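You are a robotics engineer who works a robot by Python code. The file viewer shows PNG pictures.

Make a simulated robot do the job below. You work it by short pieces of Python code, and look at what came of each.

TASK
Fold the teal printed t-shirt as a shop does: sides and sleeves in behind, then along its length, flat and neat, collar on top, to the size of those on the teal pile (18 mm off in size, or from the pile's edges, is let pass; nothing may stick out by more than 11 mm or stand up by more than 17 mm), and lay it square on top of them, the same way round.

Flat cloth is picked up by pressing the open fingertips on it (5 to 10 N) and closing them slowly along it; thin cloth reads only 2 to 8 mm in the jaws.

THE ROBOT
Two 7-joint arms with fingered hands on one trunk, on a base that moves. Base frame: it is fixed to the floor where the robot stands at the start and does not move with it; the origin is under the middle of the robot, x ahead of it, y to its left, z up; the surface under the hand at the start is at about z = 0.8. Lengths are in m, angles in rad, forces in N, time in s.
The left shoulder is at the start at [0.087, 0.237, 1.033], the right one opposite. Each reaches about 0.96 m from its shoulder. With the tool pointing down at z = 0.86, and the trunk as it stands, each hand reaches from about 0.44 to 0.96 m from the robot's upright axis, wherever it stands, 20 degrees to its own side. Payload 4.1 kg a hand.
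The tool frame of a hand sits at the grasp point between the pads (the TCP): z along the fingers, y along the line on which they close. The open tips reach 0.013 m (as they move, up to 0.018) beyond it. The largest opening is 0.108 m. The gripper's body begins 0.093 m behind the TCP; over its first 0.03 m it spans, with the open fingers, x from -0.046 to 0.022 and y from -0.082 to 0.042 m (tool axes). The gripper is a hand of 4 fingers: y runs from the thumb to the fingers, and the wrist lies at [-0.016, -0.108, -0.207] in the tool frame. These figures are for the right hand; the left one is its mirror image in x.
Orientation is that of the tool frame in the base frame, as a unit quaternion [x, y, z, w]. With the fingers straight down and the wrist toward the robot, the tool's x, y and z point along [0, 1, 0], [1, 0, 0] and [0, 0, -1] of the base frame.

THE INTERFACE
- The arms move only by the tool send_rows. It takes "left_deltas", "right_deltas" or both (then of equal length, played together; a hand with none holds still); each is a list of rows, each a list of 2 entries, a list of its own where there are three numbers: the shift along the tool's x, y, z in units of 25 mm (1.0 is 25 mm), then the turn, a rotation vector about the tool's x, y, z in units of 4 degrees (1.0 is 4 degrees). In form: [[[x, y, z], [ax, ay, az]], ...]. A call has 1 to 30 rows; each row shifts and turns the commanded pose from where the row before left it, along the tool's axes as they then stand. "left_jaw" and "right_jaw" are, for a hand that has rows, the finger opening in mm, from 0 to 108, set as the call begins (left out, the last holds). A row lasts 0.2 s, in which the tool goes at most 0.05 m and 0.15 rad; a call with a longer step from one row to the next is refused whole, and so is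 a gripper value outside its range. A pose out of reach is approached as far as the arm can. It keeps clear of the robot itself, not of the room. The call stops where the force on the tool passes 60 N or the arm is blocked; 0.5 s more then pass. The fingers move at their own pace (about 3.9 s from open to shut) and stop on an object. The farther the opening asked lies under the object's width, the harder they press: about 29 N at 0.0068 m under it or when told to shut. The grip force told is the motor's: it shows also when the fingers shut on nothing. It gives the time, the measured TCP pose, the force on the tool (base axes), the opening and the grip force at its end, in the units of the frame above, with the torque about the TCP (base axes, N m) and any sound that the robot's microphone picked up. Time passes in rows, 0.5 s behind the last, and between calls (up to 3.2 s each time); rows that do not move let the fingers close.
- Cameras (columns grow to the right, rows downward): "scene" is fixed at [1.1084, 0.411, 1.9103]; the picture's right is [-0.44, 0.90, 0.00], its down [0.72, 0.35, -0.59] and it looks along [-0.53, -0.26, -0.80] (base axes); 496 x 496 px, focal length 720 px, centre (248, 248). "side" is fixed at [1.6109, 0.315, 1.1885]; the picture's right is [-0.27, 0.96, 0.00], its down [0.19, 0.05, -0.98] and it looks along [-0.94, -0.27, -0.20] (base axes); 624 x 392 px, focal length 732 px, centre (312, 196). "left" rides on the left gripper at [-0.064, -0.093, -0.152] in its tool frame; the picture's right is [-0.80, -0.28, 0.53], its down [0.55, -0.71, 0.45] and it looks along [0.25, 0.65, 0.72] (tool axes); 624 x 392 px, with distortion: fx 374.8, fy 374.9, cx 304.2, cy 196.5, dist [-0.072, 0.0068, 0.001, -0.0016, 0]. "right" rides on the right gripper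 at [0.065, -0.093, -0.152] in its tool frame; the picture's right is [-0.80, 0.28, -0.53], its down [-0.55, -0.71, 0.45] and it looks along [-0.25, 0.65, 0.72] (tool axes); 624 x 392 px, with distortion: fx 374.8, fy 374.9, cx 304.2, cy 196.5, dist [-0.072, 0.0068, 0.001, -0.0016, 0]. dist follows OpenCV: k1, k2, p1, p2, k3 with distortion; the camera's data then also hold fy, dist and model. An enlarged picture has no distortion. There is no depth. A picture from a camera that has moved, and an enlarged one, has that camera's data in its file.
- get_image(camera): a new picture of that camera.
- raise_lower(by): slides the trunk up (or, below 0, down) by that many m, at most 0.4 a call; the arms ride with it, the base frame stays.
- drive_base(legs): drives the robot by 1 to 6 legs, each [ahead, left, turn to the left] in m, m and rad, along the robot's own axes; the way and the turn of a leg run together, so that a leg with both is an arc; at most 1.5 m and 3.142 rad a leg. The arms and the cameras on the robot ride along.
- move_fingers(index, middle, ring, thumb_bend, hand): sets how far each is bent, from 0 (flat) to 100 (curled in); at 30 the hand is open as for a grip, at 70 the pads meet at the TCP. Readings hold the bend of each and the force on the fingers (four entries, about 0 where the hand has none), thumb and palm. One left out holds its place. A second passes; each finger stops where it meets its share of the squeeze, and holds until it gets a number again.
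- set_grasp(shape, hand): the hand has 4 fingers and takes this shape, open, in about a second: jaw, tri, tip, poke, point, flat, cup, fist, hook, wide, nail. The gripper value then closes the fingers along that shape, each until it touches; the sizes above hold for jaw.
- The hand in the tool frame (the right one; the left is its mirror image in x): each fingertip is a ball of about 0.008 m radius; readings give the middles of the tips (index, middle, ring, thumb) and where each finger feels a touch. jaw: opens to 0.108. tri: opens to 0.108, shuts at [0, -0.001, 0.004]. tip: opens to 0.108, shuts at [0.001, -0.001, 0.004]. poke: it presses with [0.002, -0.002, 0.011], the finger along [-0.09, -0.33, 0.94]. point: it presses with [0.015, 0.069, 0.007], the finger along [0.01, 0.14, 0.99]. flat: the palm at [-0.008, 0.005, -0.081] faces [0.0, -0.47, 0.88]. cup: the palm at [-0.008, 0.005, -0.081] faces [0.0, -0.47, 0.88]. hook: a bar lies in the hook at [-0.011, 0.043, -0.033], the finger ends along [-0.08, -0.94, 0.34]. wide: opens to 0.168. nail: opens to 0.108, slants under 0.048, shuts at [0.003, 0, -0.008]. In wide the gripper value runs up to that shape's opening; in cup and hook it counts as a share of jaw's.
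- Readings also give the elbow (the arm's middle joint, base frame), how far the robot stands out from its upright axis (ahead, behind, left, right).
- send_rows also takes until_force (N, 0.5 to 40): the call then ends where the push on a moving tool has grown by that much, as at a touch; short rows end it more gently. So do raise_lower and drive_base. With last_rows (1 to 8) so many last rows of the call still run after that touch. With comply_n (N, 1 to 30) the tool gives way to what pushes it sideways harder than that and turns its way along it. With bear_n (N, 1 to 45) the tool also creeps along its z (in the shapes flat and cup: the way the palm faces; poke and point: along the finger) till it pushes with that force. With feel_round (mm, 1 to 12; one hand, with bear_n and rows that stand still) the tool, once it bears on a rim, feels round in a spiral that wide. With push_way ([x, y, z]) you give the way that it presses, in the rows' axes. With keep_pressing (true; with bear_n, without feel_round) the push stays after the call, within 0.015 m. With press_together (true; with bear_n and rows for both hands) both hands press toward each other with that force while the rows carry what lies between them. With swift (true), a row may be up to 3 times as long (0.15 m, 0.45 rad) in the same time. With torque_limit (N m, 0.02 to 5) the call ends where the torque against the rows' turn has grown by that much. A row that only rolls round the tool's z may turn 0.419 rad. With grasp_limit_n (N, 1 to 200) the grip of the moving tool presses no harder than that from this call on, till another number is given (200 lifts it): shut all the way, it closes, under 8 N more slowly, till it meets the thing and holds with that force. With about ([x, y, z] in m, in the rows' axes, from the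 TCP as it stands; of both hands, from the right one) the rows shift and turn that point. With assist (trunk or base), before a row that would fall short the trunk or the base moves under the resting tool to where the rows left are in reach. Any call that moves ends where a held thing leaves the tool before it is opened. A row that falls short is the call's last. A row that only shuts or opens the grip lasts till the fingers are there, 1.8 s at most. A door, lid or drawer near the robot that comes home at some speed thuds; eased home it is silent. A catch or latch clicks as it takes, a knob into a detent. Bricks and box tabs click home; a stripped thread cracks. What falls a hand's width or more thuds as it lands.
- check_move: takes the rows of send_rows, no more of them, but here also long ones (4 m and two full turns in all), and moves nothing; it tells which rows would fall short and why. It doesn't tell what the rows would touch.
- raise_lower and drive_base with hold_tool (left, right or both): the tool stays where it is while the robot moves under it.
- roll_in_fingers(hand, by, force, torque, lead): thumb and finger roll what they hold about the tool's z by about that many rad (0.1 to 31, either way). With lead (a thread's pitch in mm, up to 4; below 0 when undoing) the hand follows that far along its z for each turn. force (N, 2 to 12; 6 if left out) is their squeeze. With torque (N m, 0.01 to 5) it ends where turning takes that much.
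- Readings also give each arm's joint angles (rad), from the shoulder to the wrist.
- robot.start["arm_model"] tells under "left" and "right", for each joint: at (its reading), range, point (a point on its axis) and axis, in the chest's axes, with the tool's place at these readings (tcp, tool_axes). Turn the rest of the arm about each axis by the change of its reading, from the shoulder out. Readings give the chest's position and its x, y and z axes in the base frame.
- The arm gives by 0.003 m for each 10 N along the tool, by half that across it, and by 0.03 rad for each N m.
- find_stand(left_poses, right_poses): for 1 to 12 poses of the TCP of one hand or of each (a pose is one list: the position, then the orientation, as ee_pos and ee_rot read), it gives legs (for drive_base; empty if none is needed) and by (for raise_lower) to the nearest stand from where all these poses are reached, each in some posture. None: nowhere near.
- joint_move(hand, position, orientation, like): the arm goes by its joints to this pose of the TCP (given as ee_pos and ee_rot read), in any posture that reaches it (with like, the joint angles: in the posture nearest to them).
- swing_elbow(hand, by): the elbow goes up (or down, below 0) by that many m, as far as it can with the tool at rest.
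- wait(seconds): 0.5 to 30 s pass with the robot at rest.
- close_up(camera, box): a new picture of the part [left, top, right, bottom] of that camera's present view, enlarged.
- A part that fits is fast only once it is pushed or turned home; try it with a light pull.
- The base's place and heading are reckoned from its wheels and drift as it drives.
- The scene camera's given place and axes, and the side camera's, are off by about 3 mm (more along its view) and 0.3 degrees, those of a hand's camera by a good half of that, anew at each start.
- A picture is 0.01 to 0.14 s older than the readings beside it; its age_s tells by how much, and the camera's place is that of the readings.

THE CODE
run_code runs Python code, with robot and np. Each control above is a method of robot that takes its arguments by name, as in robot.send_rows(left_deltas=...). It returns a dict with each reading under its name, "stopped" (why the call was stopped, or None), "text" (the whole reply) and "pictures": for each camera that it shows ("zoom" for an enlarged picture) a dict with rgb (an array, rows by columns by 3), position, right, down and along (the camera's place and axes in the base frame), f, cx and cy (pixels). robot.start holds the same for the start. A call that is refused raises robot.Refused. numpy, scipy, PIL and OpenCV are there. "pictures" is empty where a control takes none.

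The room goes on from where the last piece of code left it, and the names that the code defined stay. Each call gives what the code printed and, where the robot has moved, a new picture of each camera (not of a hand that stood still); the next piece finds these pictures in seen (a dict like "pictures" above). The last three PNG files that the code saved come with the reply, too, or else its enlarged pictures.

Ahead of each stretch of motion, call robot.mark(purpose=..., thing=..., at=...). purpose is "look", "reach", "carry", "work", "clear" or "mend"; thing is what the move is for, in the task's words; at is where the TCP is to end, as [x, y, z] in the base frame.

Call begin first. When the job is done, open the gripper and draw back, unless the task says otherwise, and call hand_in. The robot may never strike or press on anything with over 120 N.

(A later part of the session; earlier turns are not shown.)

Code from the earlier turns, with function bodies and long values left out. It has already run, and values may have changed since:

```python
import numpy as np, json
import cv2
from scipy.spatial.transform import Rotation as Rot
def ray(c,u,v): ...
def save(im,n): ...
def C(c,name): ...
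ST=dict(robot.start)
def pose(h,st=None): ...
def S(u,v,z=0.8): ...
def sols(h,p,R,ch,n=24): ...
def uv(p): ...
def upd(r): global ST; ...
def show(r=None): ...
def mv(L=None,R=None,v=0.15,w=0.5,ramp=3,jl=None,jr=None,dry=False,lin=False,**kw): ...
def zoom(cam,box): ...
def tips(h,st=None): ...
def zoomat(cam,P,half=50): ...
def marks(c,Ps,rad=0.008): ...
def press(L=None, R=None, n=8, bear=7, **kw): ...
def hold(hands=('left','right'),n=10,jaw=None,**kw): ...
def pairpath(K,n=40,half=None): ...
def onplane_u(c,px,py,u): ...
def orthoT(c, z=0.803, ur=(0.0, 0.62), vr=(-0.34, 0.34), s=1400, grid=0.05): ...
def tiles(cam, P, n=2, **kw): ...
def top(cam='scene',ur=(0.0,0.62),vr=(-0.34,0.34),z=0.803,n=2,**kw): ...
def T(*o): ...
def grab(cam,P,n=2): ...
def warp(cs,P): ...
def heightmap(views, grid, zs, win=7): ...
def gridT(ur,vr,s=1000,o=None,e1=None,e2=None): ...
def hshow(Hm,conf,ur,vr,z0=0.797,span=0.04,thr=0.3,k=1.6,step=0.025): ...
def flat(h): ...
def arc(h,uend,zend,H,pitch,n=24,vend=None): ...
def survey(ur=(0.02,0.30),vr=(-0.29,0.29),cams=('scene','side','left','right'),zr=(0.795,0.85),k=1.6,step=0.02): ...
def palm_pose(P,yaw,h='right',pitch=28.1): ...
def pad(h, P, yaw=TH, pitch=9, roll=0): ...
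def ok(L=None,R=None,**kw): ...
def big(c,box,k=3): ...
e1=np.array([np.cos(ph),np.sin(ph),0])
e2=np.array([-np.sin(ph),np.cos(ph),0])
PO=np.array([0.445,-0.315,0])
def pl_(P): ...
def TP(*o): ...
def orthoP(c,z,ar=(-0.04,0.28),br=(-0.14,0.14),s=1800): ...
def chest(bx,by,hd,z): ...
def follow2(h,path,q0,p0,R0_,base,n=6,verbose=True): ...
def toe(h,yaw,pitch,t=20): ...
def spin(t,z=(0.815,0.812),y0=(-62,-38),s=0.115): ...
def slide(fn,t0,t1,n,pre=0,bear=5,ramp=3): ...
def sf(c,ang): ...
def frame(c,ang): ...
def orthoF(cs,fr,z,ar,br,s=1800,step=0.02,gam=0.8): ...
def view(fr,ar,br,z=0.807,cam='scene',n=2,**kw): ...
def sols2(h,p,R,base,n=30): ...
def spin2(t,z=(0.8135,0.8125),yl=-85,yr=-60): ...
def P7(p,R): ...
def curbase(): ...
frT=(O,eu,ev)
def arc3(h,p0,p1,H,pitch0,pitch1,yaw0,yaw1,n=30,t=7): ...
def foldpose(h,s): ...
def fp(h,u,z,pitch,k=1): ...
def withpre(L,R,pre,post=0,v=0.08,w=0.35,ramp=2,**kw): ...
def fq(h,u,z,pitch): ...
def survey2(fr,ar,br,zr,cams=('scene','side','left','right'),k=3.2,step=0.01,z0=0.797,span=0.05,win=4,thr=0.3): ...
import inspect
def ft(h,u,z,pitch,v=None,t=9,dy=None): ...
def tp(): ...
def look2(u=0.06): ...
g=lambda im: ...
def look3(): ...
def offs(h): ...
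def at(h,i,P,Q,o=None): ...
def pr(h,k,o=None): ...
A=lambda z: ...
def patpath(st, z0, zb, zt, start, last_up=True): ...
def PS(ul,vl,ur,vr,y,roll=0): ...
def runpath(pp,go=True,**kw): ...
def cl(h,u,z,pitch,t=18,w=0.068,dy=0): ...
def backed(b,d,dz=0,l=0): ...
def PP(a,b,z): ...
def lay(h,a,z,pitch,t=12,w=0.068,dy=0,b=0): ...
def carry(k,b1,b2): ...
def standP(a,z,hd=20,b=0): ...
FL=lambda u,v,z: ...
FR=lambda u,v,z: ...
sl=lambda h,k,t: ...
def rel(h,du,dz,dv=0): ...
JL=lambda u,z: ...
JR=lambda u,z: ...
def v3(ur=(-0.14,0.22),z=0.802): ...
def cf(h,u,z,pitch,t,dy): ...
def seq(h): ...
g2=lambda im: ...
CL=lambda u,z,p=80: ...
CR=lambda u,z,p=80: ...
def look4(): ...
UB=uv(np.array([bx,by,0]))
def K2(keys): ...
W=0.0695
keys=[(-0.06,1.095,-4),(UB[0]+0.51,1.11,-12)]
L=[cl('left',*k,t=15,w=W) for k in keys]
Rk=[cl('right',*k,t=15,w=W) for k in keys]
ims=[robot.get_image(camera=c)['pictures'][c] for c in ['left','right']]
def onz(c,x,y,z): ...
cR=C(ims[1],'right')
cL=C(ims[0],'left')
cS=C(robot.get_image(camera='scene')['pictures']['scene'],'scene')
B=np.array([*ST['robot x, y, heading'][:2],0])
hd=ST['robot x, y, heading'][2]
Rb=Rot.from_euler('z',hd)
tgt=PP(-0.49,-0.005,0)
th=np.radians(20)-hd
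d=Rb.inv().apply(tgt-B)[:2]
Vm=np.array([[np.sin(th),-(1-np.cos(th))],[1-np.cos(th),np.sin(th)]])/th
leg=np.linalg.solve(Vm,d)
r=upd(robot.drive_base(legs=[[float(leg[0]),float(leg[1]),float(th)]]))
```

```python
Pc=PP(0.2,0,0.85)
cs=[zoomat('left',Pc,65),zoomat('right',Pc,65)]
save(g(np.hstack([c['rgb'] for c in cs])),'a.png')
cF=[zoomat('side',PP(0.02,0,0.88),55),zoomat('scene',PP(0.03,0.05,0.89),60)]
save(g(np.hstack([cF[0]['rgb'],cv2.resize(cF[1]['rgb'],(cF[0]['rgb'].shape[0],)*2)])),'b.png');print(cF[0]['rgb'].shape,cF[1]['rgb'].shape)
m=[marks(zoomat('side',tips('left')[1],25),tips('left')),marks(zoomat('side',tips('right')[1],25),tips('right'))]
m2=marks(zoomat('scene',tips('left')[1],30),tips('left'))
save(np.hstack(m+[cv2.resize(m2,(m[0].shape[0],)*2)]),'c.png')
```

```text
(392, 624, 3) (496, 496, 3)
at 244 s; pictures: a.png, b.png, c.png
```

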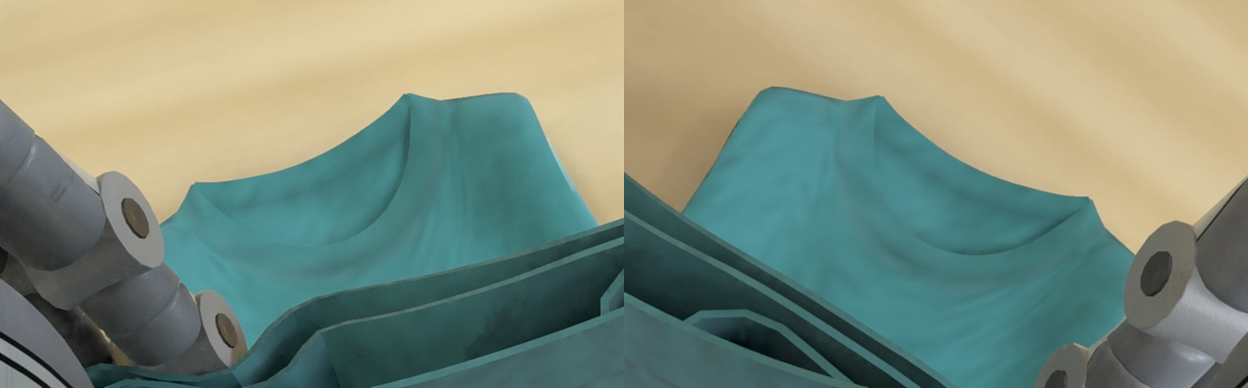

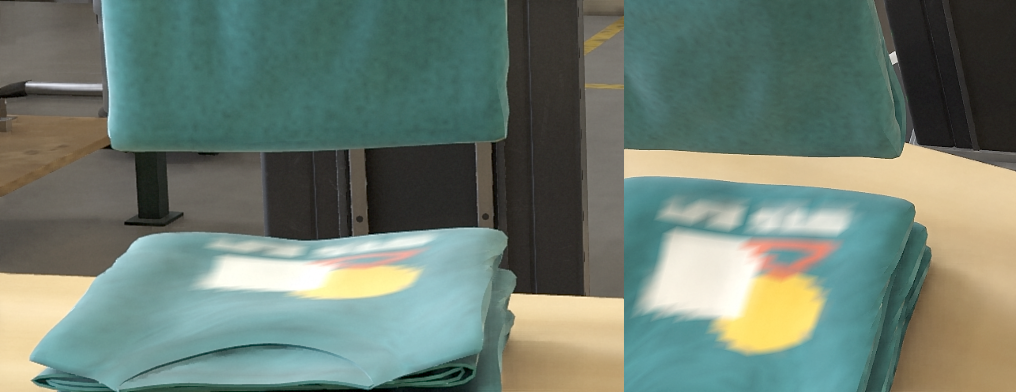

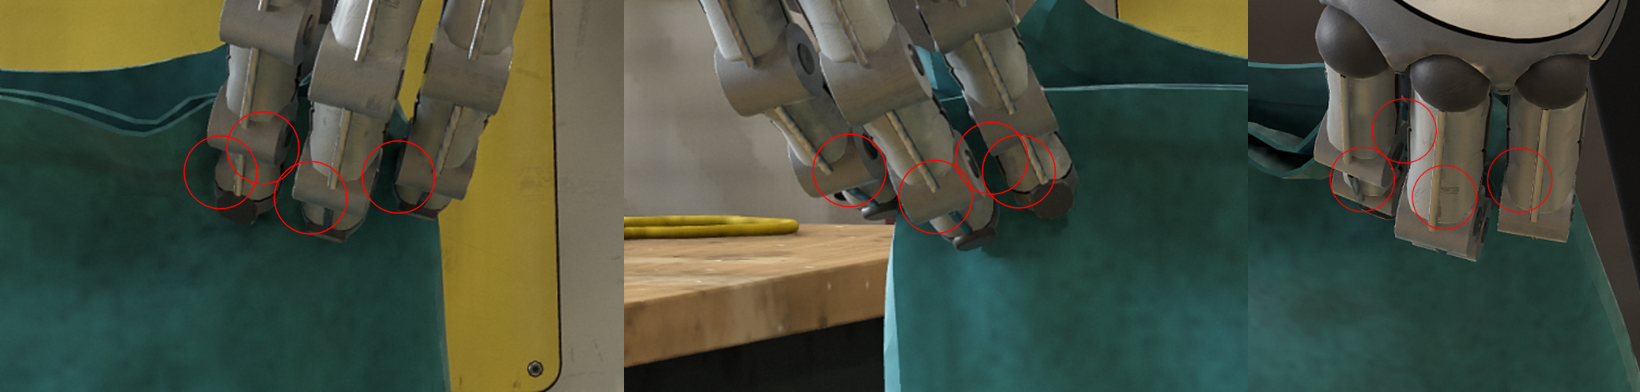

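```python
print('pile tip L',TP((cs[0],194,182),(cs[1],881-624,95)))
print('pile tip R',TP((cs[0],409,93),(cs[1],1089-624,197)))
k=496/392
print('packet low left corner',TP((cF[0],503,140),(cF[1],(898-624)*k,156*k)))
print('pile near-left top corner',TP((cF[0],503,232),(cF[1],(911-624)*k,201*k)))
def ona(c,x,y,a):
    d=ray(c,x,y);o=np.array(c['position']);t=(a-pl_(o)[0])/(d@e1);return pl_(o+t*d)
for nm,x,y,a in(('packet L',508,130,0.015),('packet R',108,135,0.015),('packet bottom L',490,142,0.015),('packet bottom R',125,152,0.015),('packet bottom mid',300,151,0.015),('pile L',508,240,0.005),('pile R',128,243,0.005),('pile top mid',300,238,0.005)):
    print(nm,ona(cF[0],x,y,a))
# vertical slices through the packet seen from the hand cameras
Pf=PP(0.01,0,0.91)
c2=[zoomat('left',Pf,75),zoomat('right',Pf,75)];save(g(np.hstack([c['rgb'] for c in c2])),'a.png')
```

```text
pile tip L (array([0.2337, 0.0447, 0.8496]), [array([-1.1, -2.5]), array([-1.1,  2.5])])
pile tip R (array([ 0.2267, -0.0615,  0.8544]), [array([-1.5, -3.6]), array([-1.8,  3.4])])
packet low left corner (array([0.0072, 0.094 , 0.9048]), [array([-0.8, -0.3]), array([1. , 0.3])])
pile near-left top corner (array([-0.002 ,  0.0916,  0.8545]), [array([-1.2, -0.5]), array([1.6, 0.4])])
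packet L [0.015  0.0977 0.9115]
packet R [ 0.015  -0.1002  0.9121]
packet bottom L [0.015  0.0885 0.9054]
packet bottom R [ 0.015  -0.0924  0.9033]
packet bottom mid [ 0.015  -0.0062  0.9023]
pile L [0.005  0.0953 0.8517]
pile R [ 0.005  -0.0958  0.8538]
pile top mid [ 0.005  -0.0098  0.8548]
at 244 s; pictures: a.png
```

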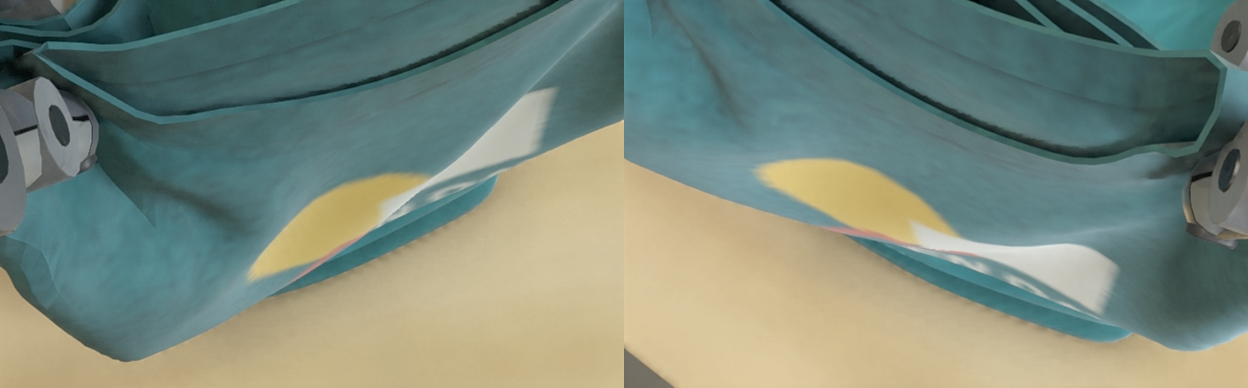

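```python
outs=[]
for cam in('left','right'):
    o_,m_=view(frT,(-0.10,0.66),(-0.90,0.0),z=0.797,cam=cam,s=800,n=2,step=0.05) if 'step' in inspect.signature(orthoF).parameters else view(frT,(-0.10,0.66),(-0.90,0.0),z=0.797,cam=cam,s=800,n=2);outs.append(o_)
save(np.hstack(outs),'a.png');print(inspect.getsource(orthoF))
def edgefit(cam,u0,vs,half=0.025):
    cs_=grab(cam,[S(u0,vs[0],0.797)],3);us=np.arange(u0-half,u0+half,0.0005);out=[]
    for v in vs:
        P=np.array([[S(u,v+dv,0.795) for dv in np.linspace(-0.01,0.01,9)] for u in us]);im,okm=warp(cs_,P)
        if not okm.all(): continue
        gch=im.mean(1)[:,0];d=np.abs(np.gradient(cv2.GaussianBlur(gch.astype(np.float32)[:,None],(0,0),1.5)[:,0]));out.append((round(v,2),round(us[d.argmax()],4),round(float(d.max()),1)))
    return out
for cam in('left','right','scene'):
    print(cam,'far',edgefit(cam,0.595,np.arange(-0.8,0.31,0.1)));print(cam,'near',edgefit(cam,-0.058,np.arange(-0.8,0.31,0.05)))
```

```text
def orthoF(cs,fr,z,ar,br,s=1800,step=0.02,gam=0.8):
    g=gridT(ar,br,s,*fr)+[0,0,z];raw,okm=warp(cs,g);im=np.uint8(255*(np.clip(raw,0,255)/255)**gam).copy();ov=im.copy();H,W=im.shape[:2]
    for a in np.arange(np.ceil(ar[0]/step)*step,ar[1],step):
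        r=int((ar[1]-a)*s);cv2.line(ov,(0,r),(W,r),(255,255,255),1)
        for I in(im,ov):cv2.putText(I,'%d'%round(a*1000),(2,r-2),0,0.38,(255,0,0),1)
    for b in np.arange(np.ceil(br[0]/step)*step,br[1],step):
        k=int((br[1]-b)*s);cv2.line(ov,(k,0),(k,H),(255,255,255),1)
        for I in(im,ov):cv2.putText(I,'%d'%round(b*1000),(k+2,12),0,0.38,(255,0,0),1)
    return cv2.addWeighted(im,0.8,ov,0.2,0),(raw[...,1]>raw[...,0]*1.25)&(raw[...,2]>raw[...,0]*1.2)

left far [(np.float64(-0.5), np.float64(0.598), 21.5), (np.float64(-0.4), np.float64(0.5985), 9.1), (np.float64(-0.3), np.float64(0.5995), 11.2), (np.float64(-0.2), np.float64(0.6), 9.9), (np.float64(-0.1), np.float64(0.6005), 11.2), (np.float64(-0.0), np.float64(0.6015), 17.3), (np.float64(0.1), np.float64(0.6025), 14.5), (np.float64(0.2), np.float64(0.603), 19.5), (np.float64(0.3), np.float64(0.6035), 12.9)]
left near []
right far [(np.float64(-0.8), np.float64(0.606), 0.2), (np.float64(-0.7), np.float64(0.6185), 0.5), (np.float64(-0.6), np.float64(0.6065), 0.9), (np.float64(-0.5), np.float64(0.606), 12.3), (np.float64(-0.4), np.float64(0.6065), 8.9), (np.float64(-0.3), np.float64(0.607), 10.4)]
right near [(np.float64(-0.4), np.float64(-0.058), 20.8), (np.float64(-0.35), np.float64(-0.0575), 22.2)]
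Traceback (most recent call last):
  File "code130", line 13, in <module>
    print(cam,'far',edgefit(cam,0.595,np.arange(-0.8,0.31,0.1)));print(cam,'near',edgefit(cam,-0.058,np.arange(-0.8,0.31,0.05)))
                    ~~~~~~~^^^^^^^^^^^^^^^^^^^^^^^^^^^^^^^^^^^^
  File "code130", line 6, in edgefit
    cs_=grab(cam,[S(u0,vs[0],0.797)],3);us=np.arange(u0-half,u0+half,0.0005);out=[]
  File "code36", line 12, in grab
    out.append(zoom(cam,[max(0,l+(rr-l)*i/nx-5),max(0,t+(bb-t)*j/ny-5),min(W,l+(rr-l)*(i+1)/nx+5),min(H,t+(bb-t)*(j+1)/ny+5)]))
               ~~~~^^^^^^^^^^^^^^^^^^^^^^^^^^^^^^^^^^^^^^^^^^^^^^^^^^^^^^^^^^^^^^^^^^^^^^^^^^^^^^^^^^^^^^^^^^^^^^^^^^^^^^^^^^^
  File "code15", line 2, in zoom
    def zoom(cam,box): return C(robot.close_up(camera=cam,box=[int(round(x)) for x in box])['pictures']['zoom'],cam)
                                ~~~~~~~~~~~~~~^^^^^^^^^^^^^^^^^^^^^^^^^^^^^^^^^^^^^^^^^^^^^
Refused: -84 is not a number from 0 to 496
at 244 s; pictures: a.png
```

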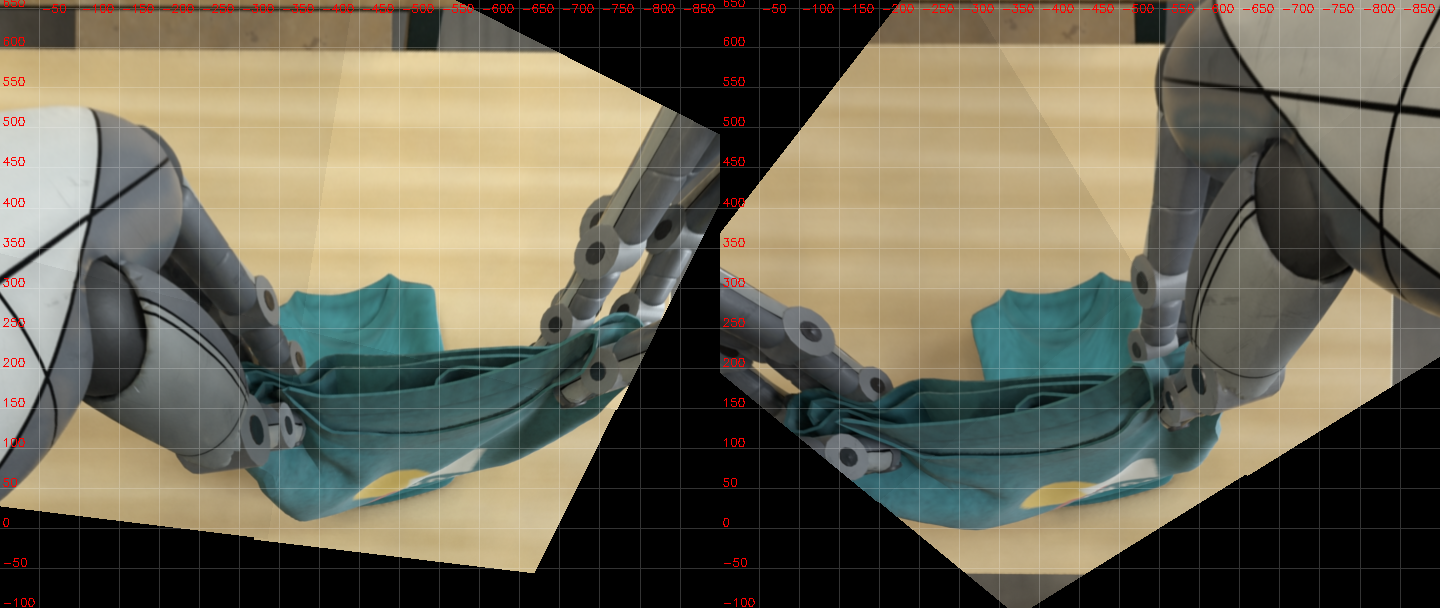

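```python
def roll_a(c,x,y,z0,r,sgn):
    d=ray(c,x,y);o=pl_(np.array(c['position']));da,dz=d@e1,d[2];n=np.hypot(da,dz)
    t=(z0-o[2])/dz;return round(o[0]+t*da+sgn*r*n/abs(dz),4),round(o[1]+t*(d@e2),3)
for x,y in((640,151),(700,152),(780,154),(860,157)): print('packet roll centre',roll_a(cF[1],(x-624)*k,y*k,0.914,0.011,-1))
for x,y in((650,177),(700,177),(780,184),(860,191)): print('pile roll centre',roll_a(cF[1],(x-624)*k,y*k,0.845,0.010,+1))
def lay2(keys,W=0.0695):
    out=[]
    for h in('left','right'):
        s=1 if h=='left' else -1;o=[]
        for a,z,p in keys:
            b=np.interp(a,[0.0,0.19],[-0.0085,-0.011]);o.append((PP(a+s*0.0006,b+s*W,z),toe(h,19.5,p,15)))
        out.append(o)
    return out
full=[(0.012,1.075,-12),(0.014,1.058,-13),(0.06,1.033,-22),(0.11,0.992,-32),(0.16,0.938,-44),(0.19,0.885,-52)]
ok(*lay2(full),v=0.08)
```

```text
packet roll centre (np.float64(0.0117), np.float64(-0.049))
packet roll centre (np.float64(0.009), np.float64(-0.015))
packet roll centre (np.float64(0.0058), np.float64(0.03))
packet roll centre (np.float64(0.0034), np.float64(0.076))
pile roll centre (np.float64(0.0004), np.float64(-0.072))
pile roll centre (np.float64(-0.0027), np.float64(-0.043))
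pile roll centre (np.float64(-0.0022), np.float64(0.007))
pile roll centre (np.float64(-0.0016), np.float64(0.055))
23 rows; every row is in reach
at 244 s; pictures: scene, side
```

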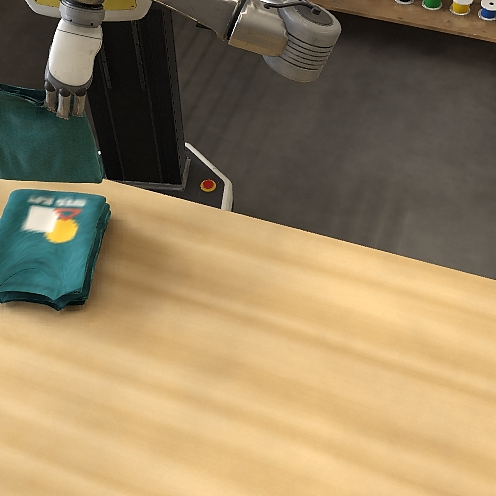

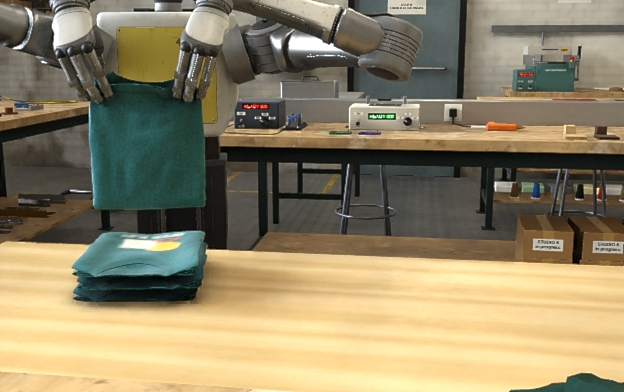

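```python
k1=[(0.007,1.08,-12),(0.009,1.063,-13),(0.046,1.046,-18),(0.075,1.027,-24)]
L,Rk=lay2(k1)
robot.mark(purpose='carry',thing='folded teal t-shirt: lay it on the teal pile',at=PP(0.188,-0.08,0.882).round(3).tolist())
def look5():
    a=zoomat('side',PP(0.08,0,0.91),62)['rgb'];b=zoomat('scene',PP(0.08,0.02,0.89),80)['rgb']
    save(g(np.hstack([a,cv2.resize(b,(a.shape[0],)*2)])),'a.png')
    outs=[]
    for cam in('left','right'):
        o_,m_=view((PO,e1,e2),(-0.07,0.27),(-0.14,0.13),z=0.862,cam=cam,s=2000);outs.append(o_)
    save(np.hstack(outs),'b.png')
    print([np.round(pl_(pose(h)[0]),4) for h in('left','right')])
if ok(L,Rk,v=0.06):
    mv(L,Rk,v=0.06,w=0.3);look5()
```

```text
14 rows; every row is in reach
stopped: None t 247.3 chest [-0.0113, -0.4905, 1.1768]
left uvz [ 0.1097 -0.3971  1.0273] xy [ 0.4956 -0.2327] F [2.8, -0.8, -1.7] open 0.0 grip 28.9 ff [0.0, 0.0, 0.1, 0.1, 0.1, 0.0] q [1.182, 0.838, -0.836, 2.11, 1.351, -1.641, 1.536]
right uvz [ 0.1381 -0.5328  1.0268] xy [ 0.5413 -0.3636] F [0.5, 0.5, -0.2] open 0.0 grip 29.1 ff [0.0, 0.0, 0.1, 0.0, 0.1, 0.0] q [1.548, 1.016, -1.332, 2.133, 1.492, -1.234, 1.613]
left err mm [0.1 0.  0.3] deg 0.35
right err mm [-0.6  0.2 -0.2] deg 0.32
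[array([0.0757, 0.06  , 1.0273]), array([ 0.0739, -0.0786,  1.0268])]
at 248 s; pictures: scene, right, left, side, a.png, b.png
```

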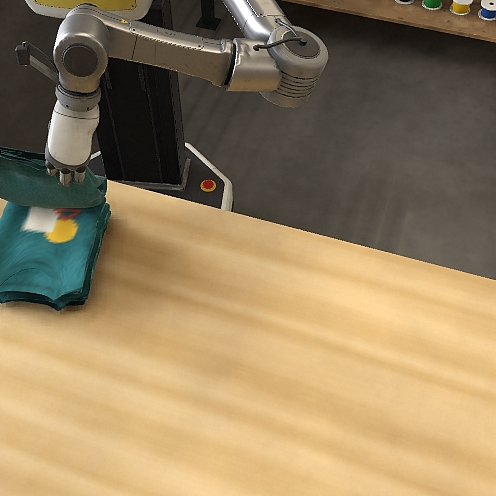

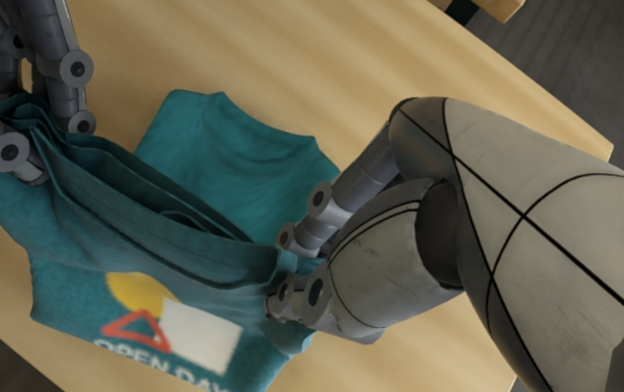

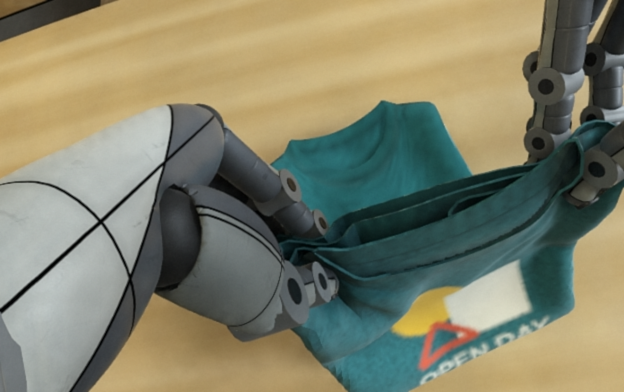

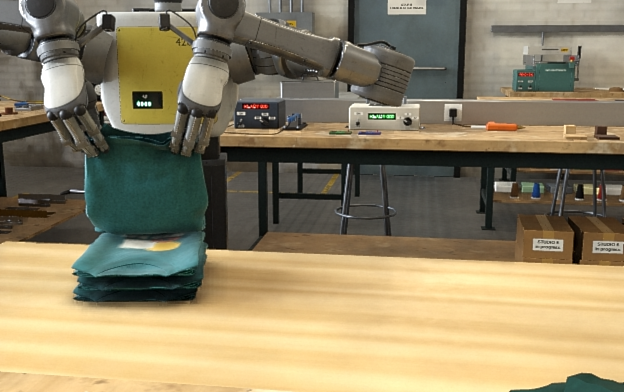

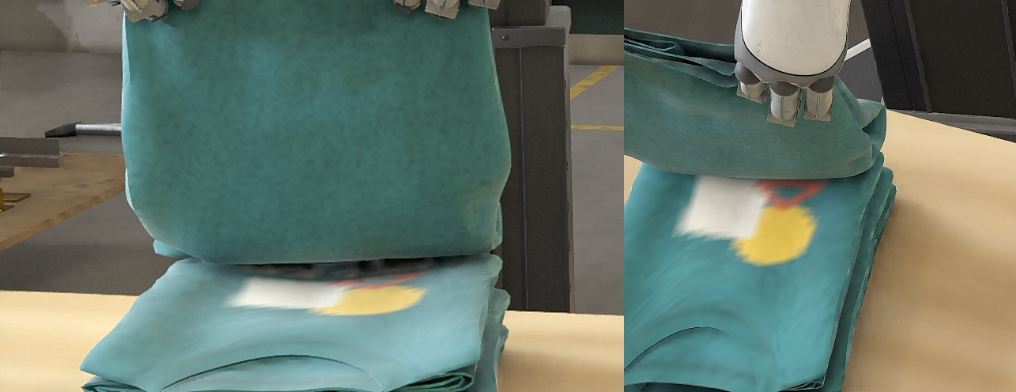

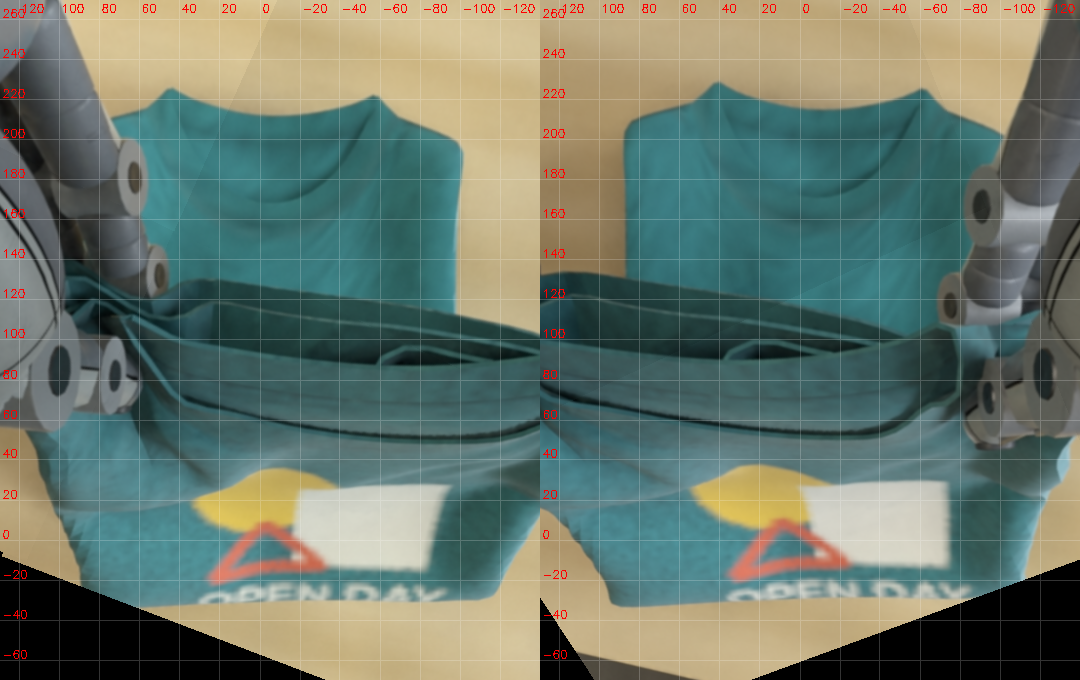

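```python
L,Rk=lay2([(0.112,0.997,-33),(0.150,0.950,-43),(0.166,0.922,-48)])
if ok(L,Rk,v=0.06,w=0.3):
    mv(L,Rk,v=0.06,w=0.3);look5()
```

```text
15 rows; every row is in reach
stopped: None t 251.3 chest [-0.0102, -0.4902, 1.1774]
left uvz [ 0.1986 -0.3782  0.9211] xy [ 0.5813 -0.2025] F [3.4, 1.0, -3.4] open 0.0 grip 29.3 ff [0.1, 0.0, 0.1, 0.0, 0.0, 0.0] q [1.22, 0.562, -0.932, 1.321, 1.534, -1.677, 1.107]
right uvz [ 0.2283 -0.5146  0.9216] xy [ 0.6284 -0.3339] F [0.7, 0.9, 0.7] open 0.0 grip 29.0 ff [0.0, 0.0, 0.0, 0.0, 0.1, 0.1] q [1.44, 0.663, -1.347, 1.328, 1.845, -1.398, 1.093]
left err mm [-0.1  0.3 -0.9] deg 0.2
right err mm [ 0.6 -0.1 -0.4] deg 0.11
[array([0.1666, 0.0591, 0.9211]), array([ 0.1659, -0.0805,  0.9216])]
at 251 s; pictures: scene, right, left, side, a.png, b.png
```

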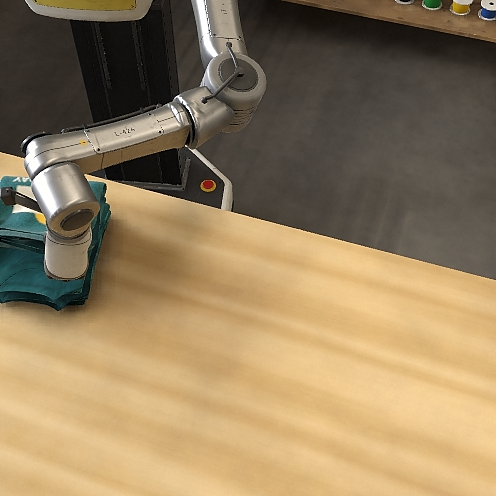

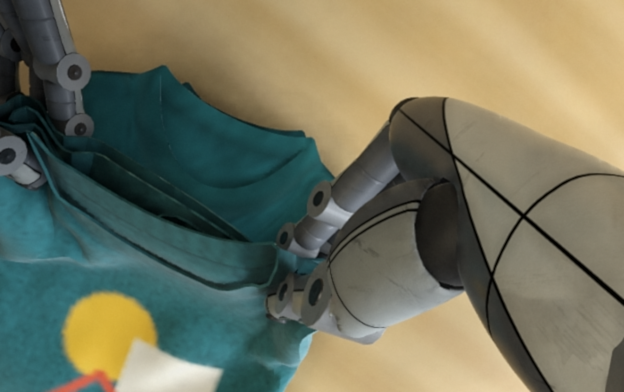

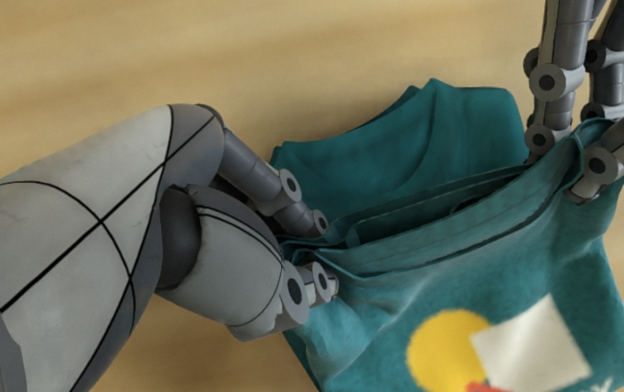

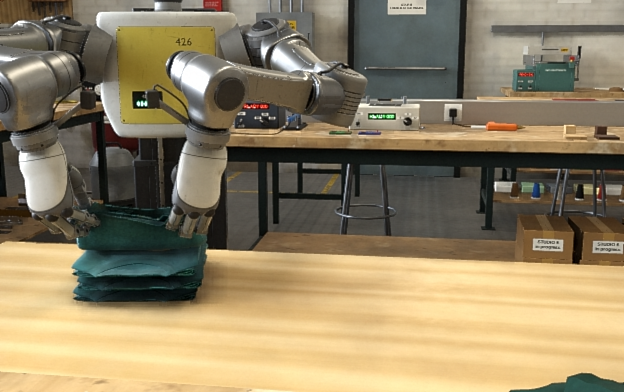

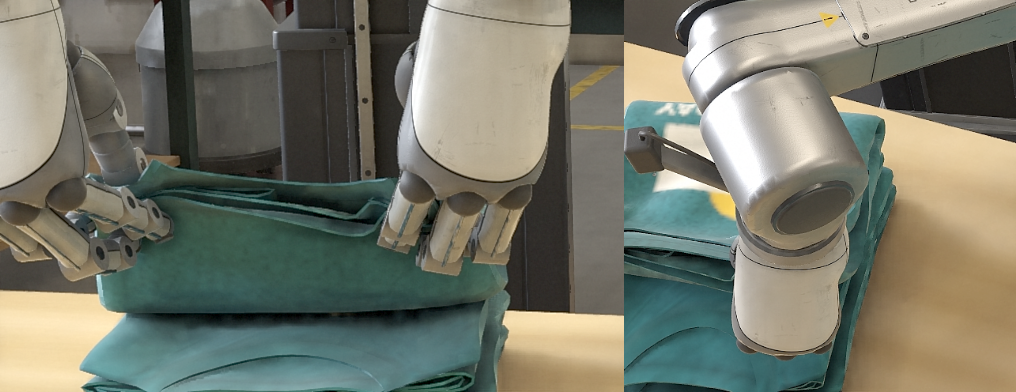

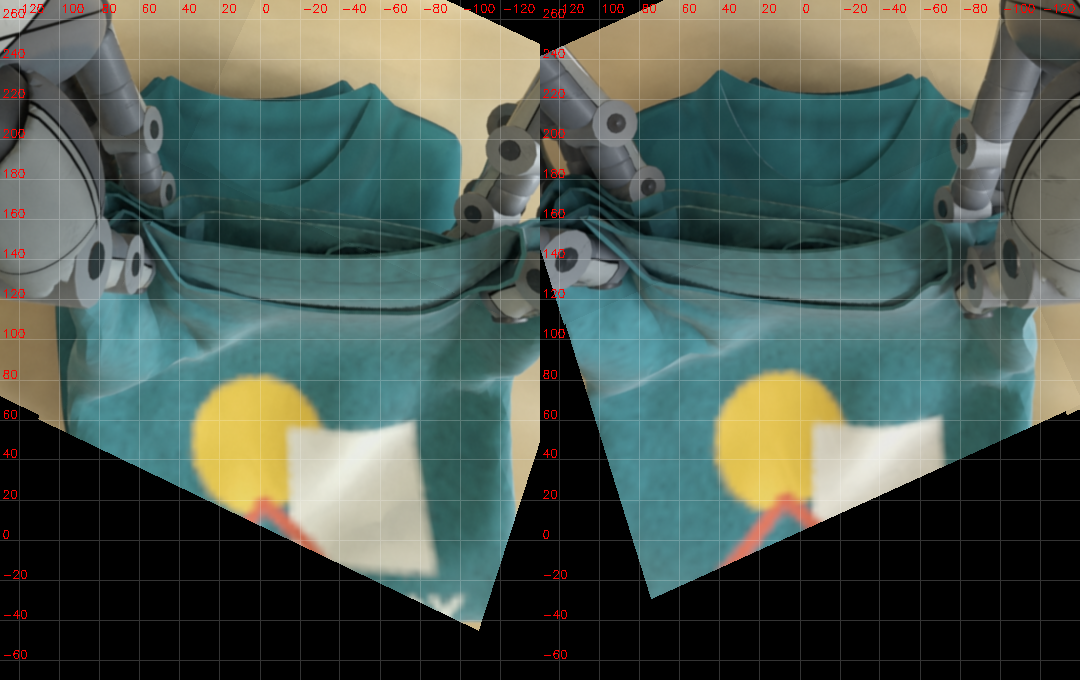

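```python
o1,m_=view((PO,e1,e2),(-0.07,0.27),(-0.13,0.13),z=0.872,cam='scene',s=2500);save(g(o1),'a.png')
c=zoomat('scene',PP(0.0,0.0,0.87),60);save(g(c['rgb']),'b.png')
# silhouette of the fold in the scene picture
rgb=c['rgb'].astype(float);teal=(rgb[...,1]>rgb[...,0]*1.15)&(rgb[...,1]>50)
for x in(20,60,100,140,400,420):
    ys=np.where(teal[:,x])[0]
    if len(ys): print(x,ys[0],roll_a(c,x,ys[0],0.867,0.011,+1))
```

```text
20 200 (np.float64(-0.0081), np.float64(-0.11))
60 201 (np.float64(-0.0094), np.float64(-0.091))
100 224 (np.float64(0.0027), np.float64(-0.068))
140 353 (np.float64(0.0764), np.float64(-0.028))
400 221 (np.float64(-0.0134), np.float64(0.071))
420 224 (np.float64(-0.0125), np.float64(0.081))
at 251 s; pictures: a.png, b.png
```

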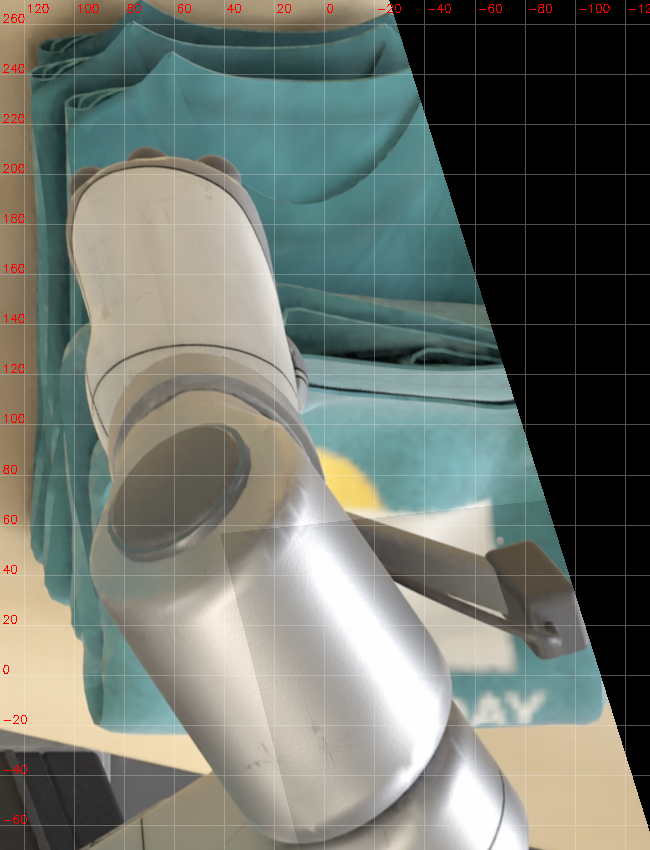

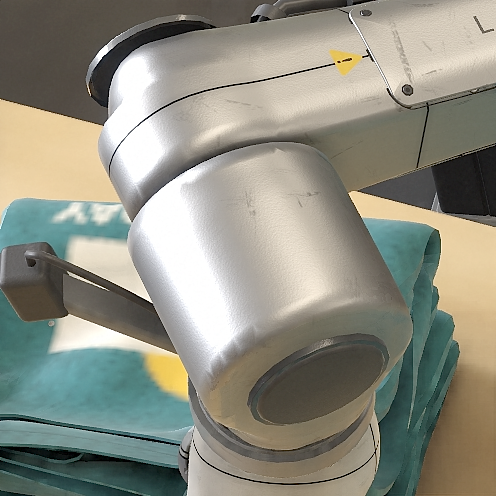

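```python
cA=zoomat('side',PP(0.18,0,0.89),48);im=cA['rgb'].copy();im=marks(cA,list(tips('left'))+list(tips('right')));save(g(im),'a.png')
for h in('left','right'): print([np.round(pl_(p),3).tolist() for p in tips(h)],ST[h+'_bend'])
```

```text
[[0.17, 0.048, 0.913], [0.167, 0.067, 0.911], [0.166, 0.086, 0.914], [0.162, 0.056, 0.924]] [67.0, 68.0, 72.0, 70.0]
[[0.166, -0.07, 0.919], [0.164, -0.087, 0.912], [0.159, -0.107, 0.922], [0.153, -0.078, 0.929]] [70.0, 69.0, 73.0, 70.0]
at 251 s; pictures: a.png
```

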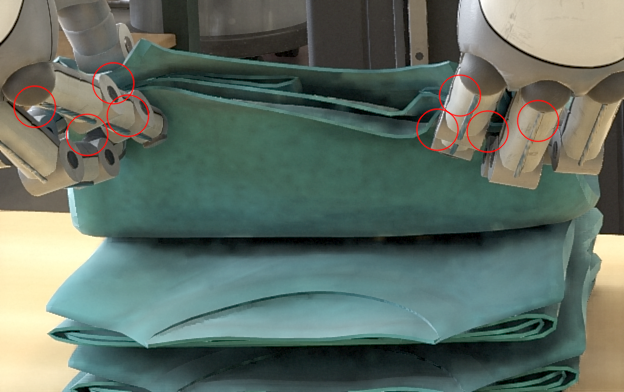

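```python
def lay3(keys,bm=-0.009):
    out=[]
    for h in('left','right'):
        s=1 if h=='left' else -1
        out.append([(PP(a+s*0.0006,bm+s*w,z),toe(h,19.5,p,15)) for a,z,p,w in keys])
    return out
kk=[(0.180,0.900,-51,0.0695),(0.187,0.884,-52,0.0695)]
if ok(*lay3(kk+[(0.215,0.884,-46,0.076),(0.245,0.886,-38,0.084),(0.25,0.93,-25,0.09)]),v=0.05):
    mv(*lay3(kk),v=0.04,w=0.3,until_force=8);look5()
    o1,m_=view((PO,e1,e2),(-0.07,0.27),(-0.13,0.13),z=0.872,cam='scene',s=2500);save(g(o1),'c.png')
```

```text
19 rows; every row is in reach
stopped: None t 253.9 chest [-0.0105, -0.4902, 1.1774]
left uvz [ 0.2188 -0.3723  0.8849] xy [ 0.6005 -0.194 ] F [3.2, 0.2, -1.6] open 0.0 grip 29.0 ff [0.1, 2.3, 0.1, 0.0, 0.0, 0.0] q [1.241, 0.454, -0.96, 1.049, 1.531, -1.677, 0.962]
right uvz [ 0.2481 -0.5074  0.8845] xy [ 0.6471 -0.3241] F [0.5, 1.5, 3.1] open 0.0 grip 15.7 ff [0.0, 0.7, 0.1, 0.0, 0.0, 0.0] q [1.405, 0.522, -1.337, 1.045, 1.862, -1.463, 0.946]
left err mm [-0.1 -0.   0.9] deg 0.24
right err mm [0.1 0.9 0.5] deg 0.2
[array([0.1875, 0.0605, 0.8849]), array([ 0.1868, -0.0777,  0.8845])]
at 254 s; pictures: scene, right, left, side, a.png, b.png, c.png
```

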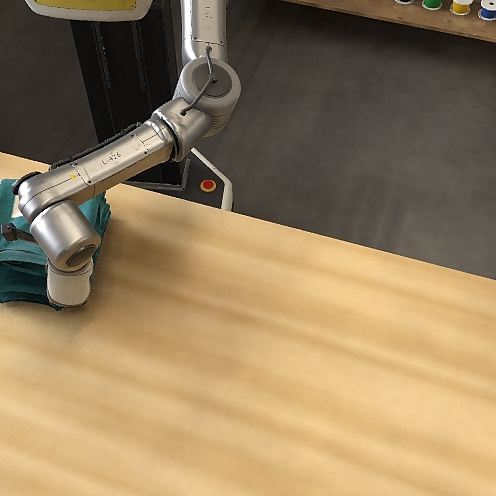

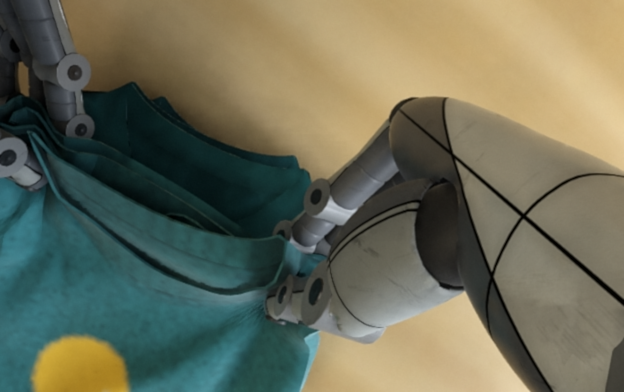

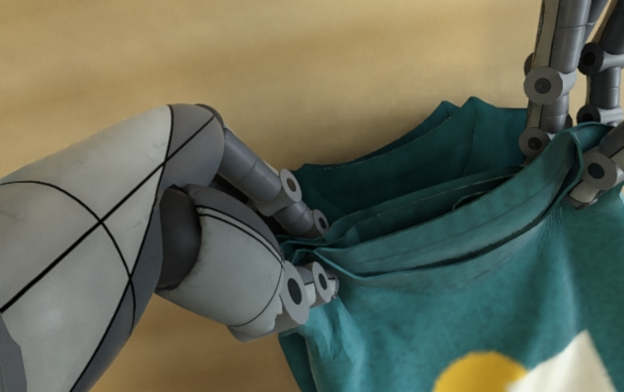

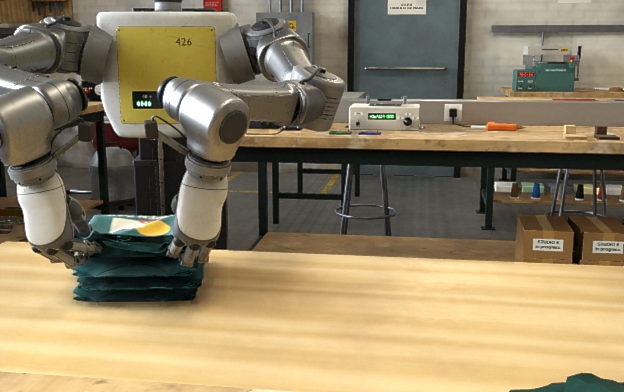

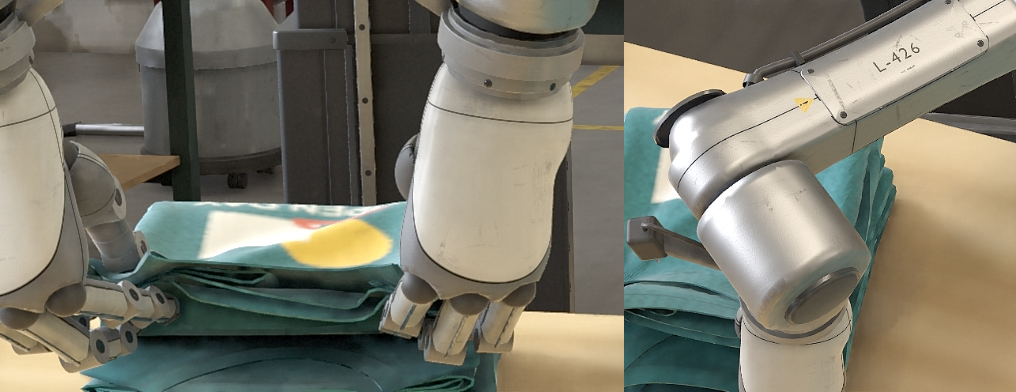

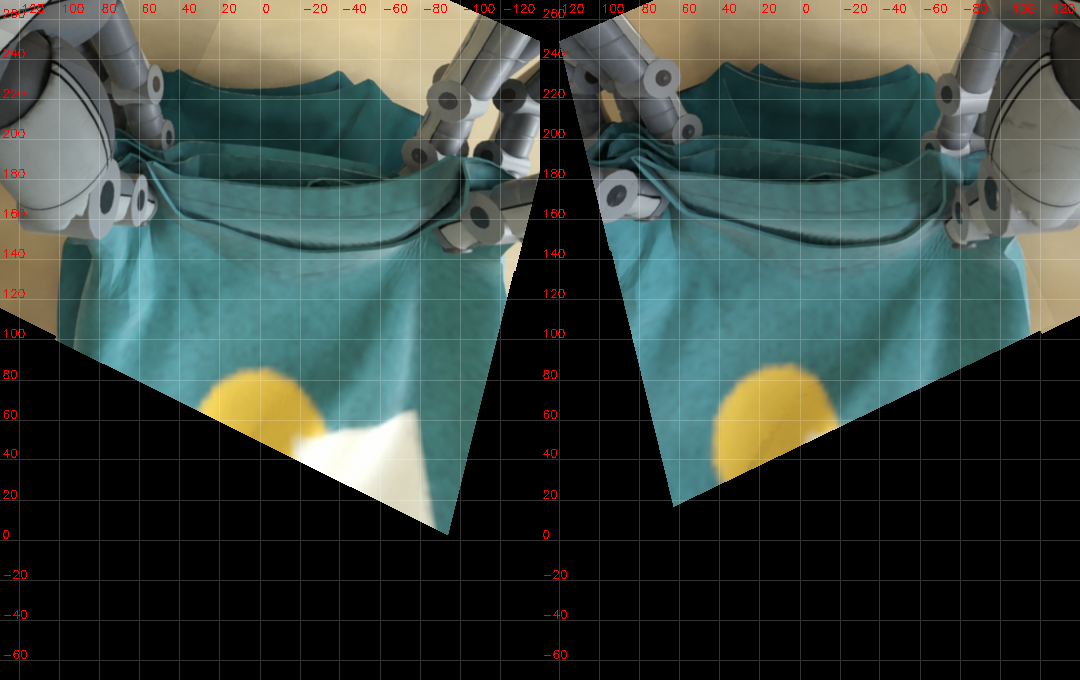

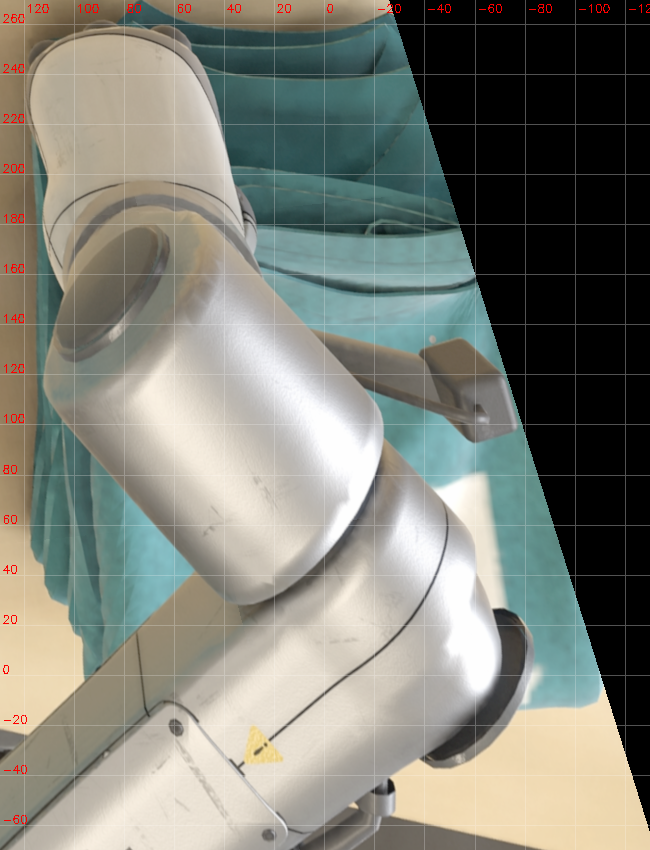

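```python
L,Rk=lay3([(0.187,0.888,-52,0.0695)],bm=-0.0015)
L=[(L[0][0]+0.001*e1,L[0][1])];Rk=[(Rk[0][0]-0.001*e1,Rk[0][1])]
pre=[rel('left',0,0.003)],[rel('right',0,0.003)]
if ok(pre[0]+L,pre[1]+Rk,v=0.02,ramp=1):
    mv(pre[0]+L,pre[1]+Rk,v=0.02,ramp=1);look5()
    o1,m_=view((PO,e1,e2),(-0.07,0.27),(-0.13,0.13),z=0.872,cam='scene',s=2500);save(g(o1),'c.png')
```

```text
4 rows; every row is in reach
stopped: None t 256.4 chest [-0.01, -0.49, 1.1774]
left uvz [ 0.2175 -0.3648  0.8882] xy [ 0.5983 -0.1867] F [5.6, 0.9, -4.5] open 0.0 grip 13.0 ff [0.1, 0.0, 0.0, 0.1, 0.0, 0.0] q [1.239, 0.469, -0.953, 1.061, 1.534, -1.686, 0.958]
right uvz [ 0.245  -0.502   0.8879] xy [ 0.6433 -0.3192] F [0.8, 2.2, 0.4] open 0.0 grip 29.1 ff [0.0, 0.0, 0.0, 0.0, 0.1, 0.1] q [1.41, 0.517, -1.333, 1.052, 1.862, -1.47, 0.953]
left err mm [-0.7 -0.1  0.2] deg 0.24
right err mm [-0.2 -0.9 -0.1] deg 0.31
[array([0.1879, 0.0681, 0.8882]), array([ 0.1849, -0.0718,  0.8879])]
at 256 s; pictures: scene, right, left, side, a.png, b.png, c.png
```

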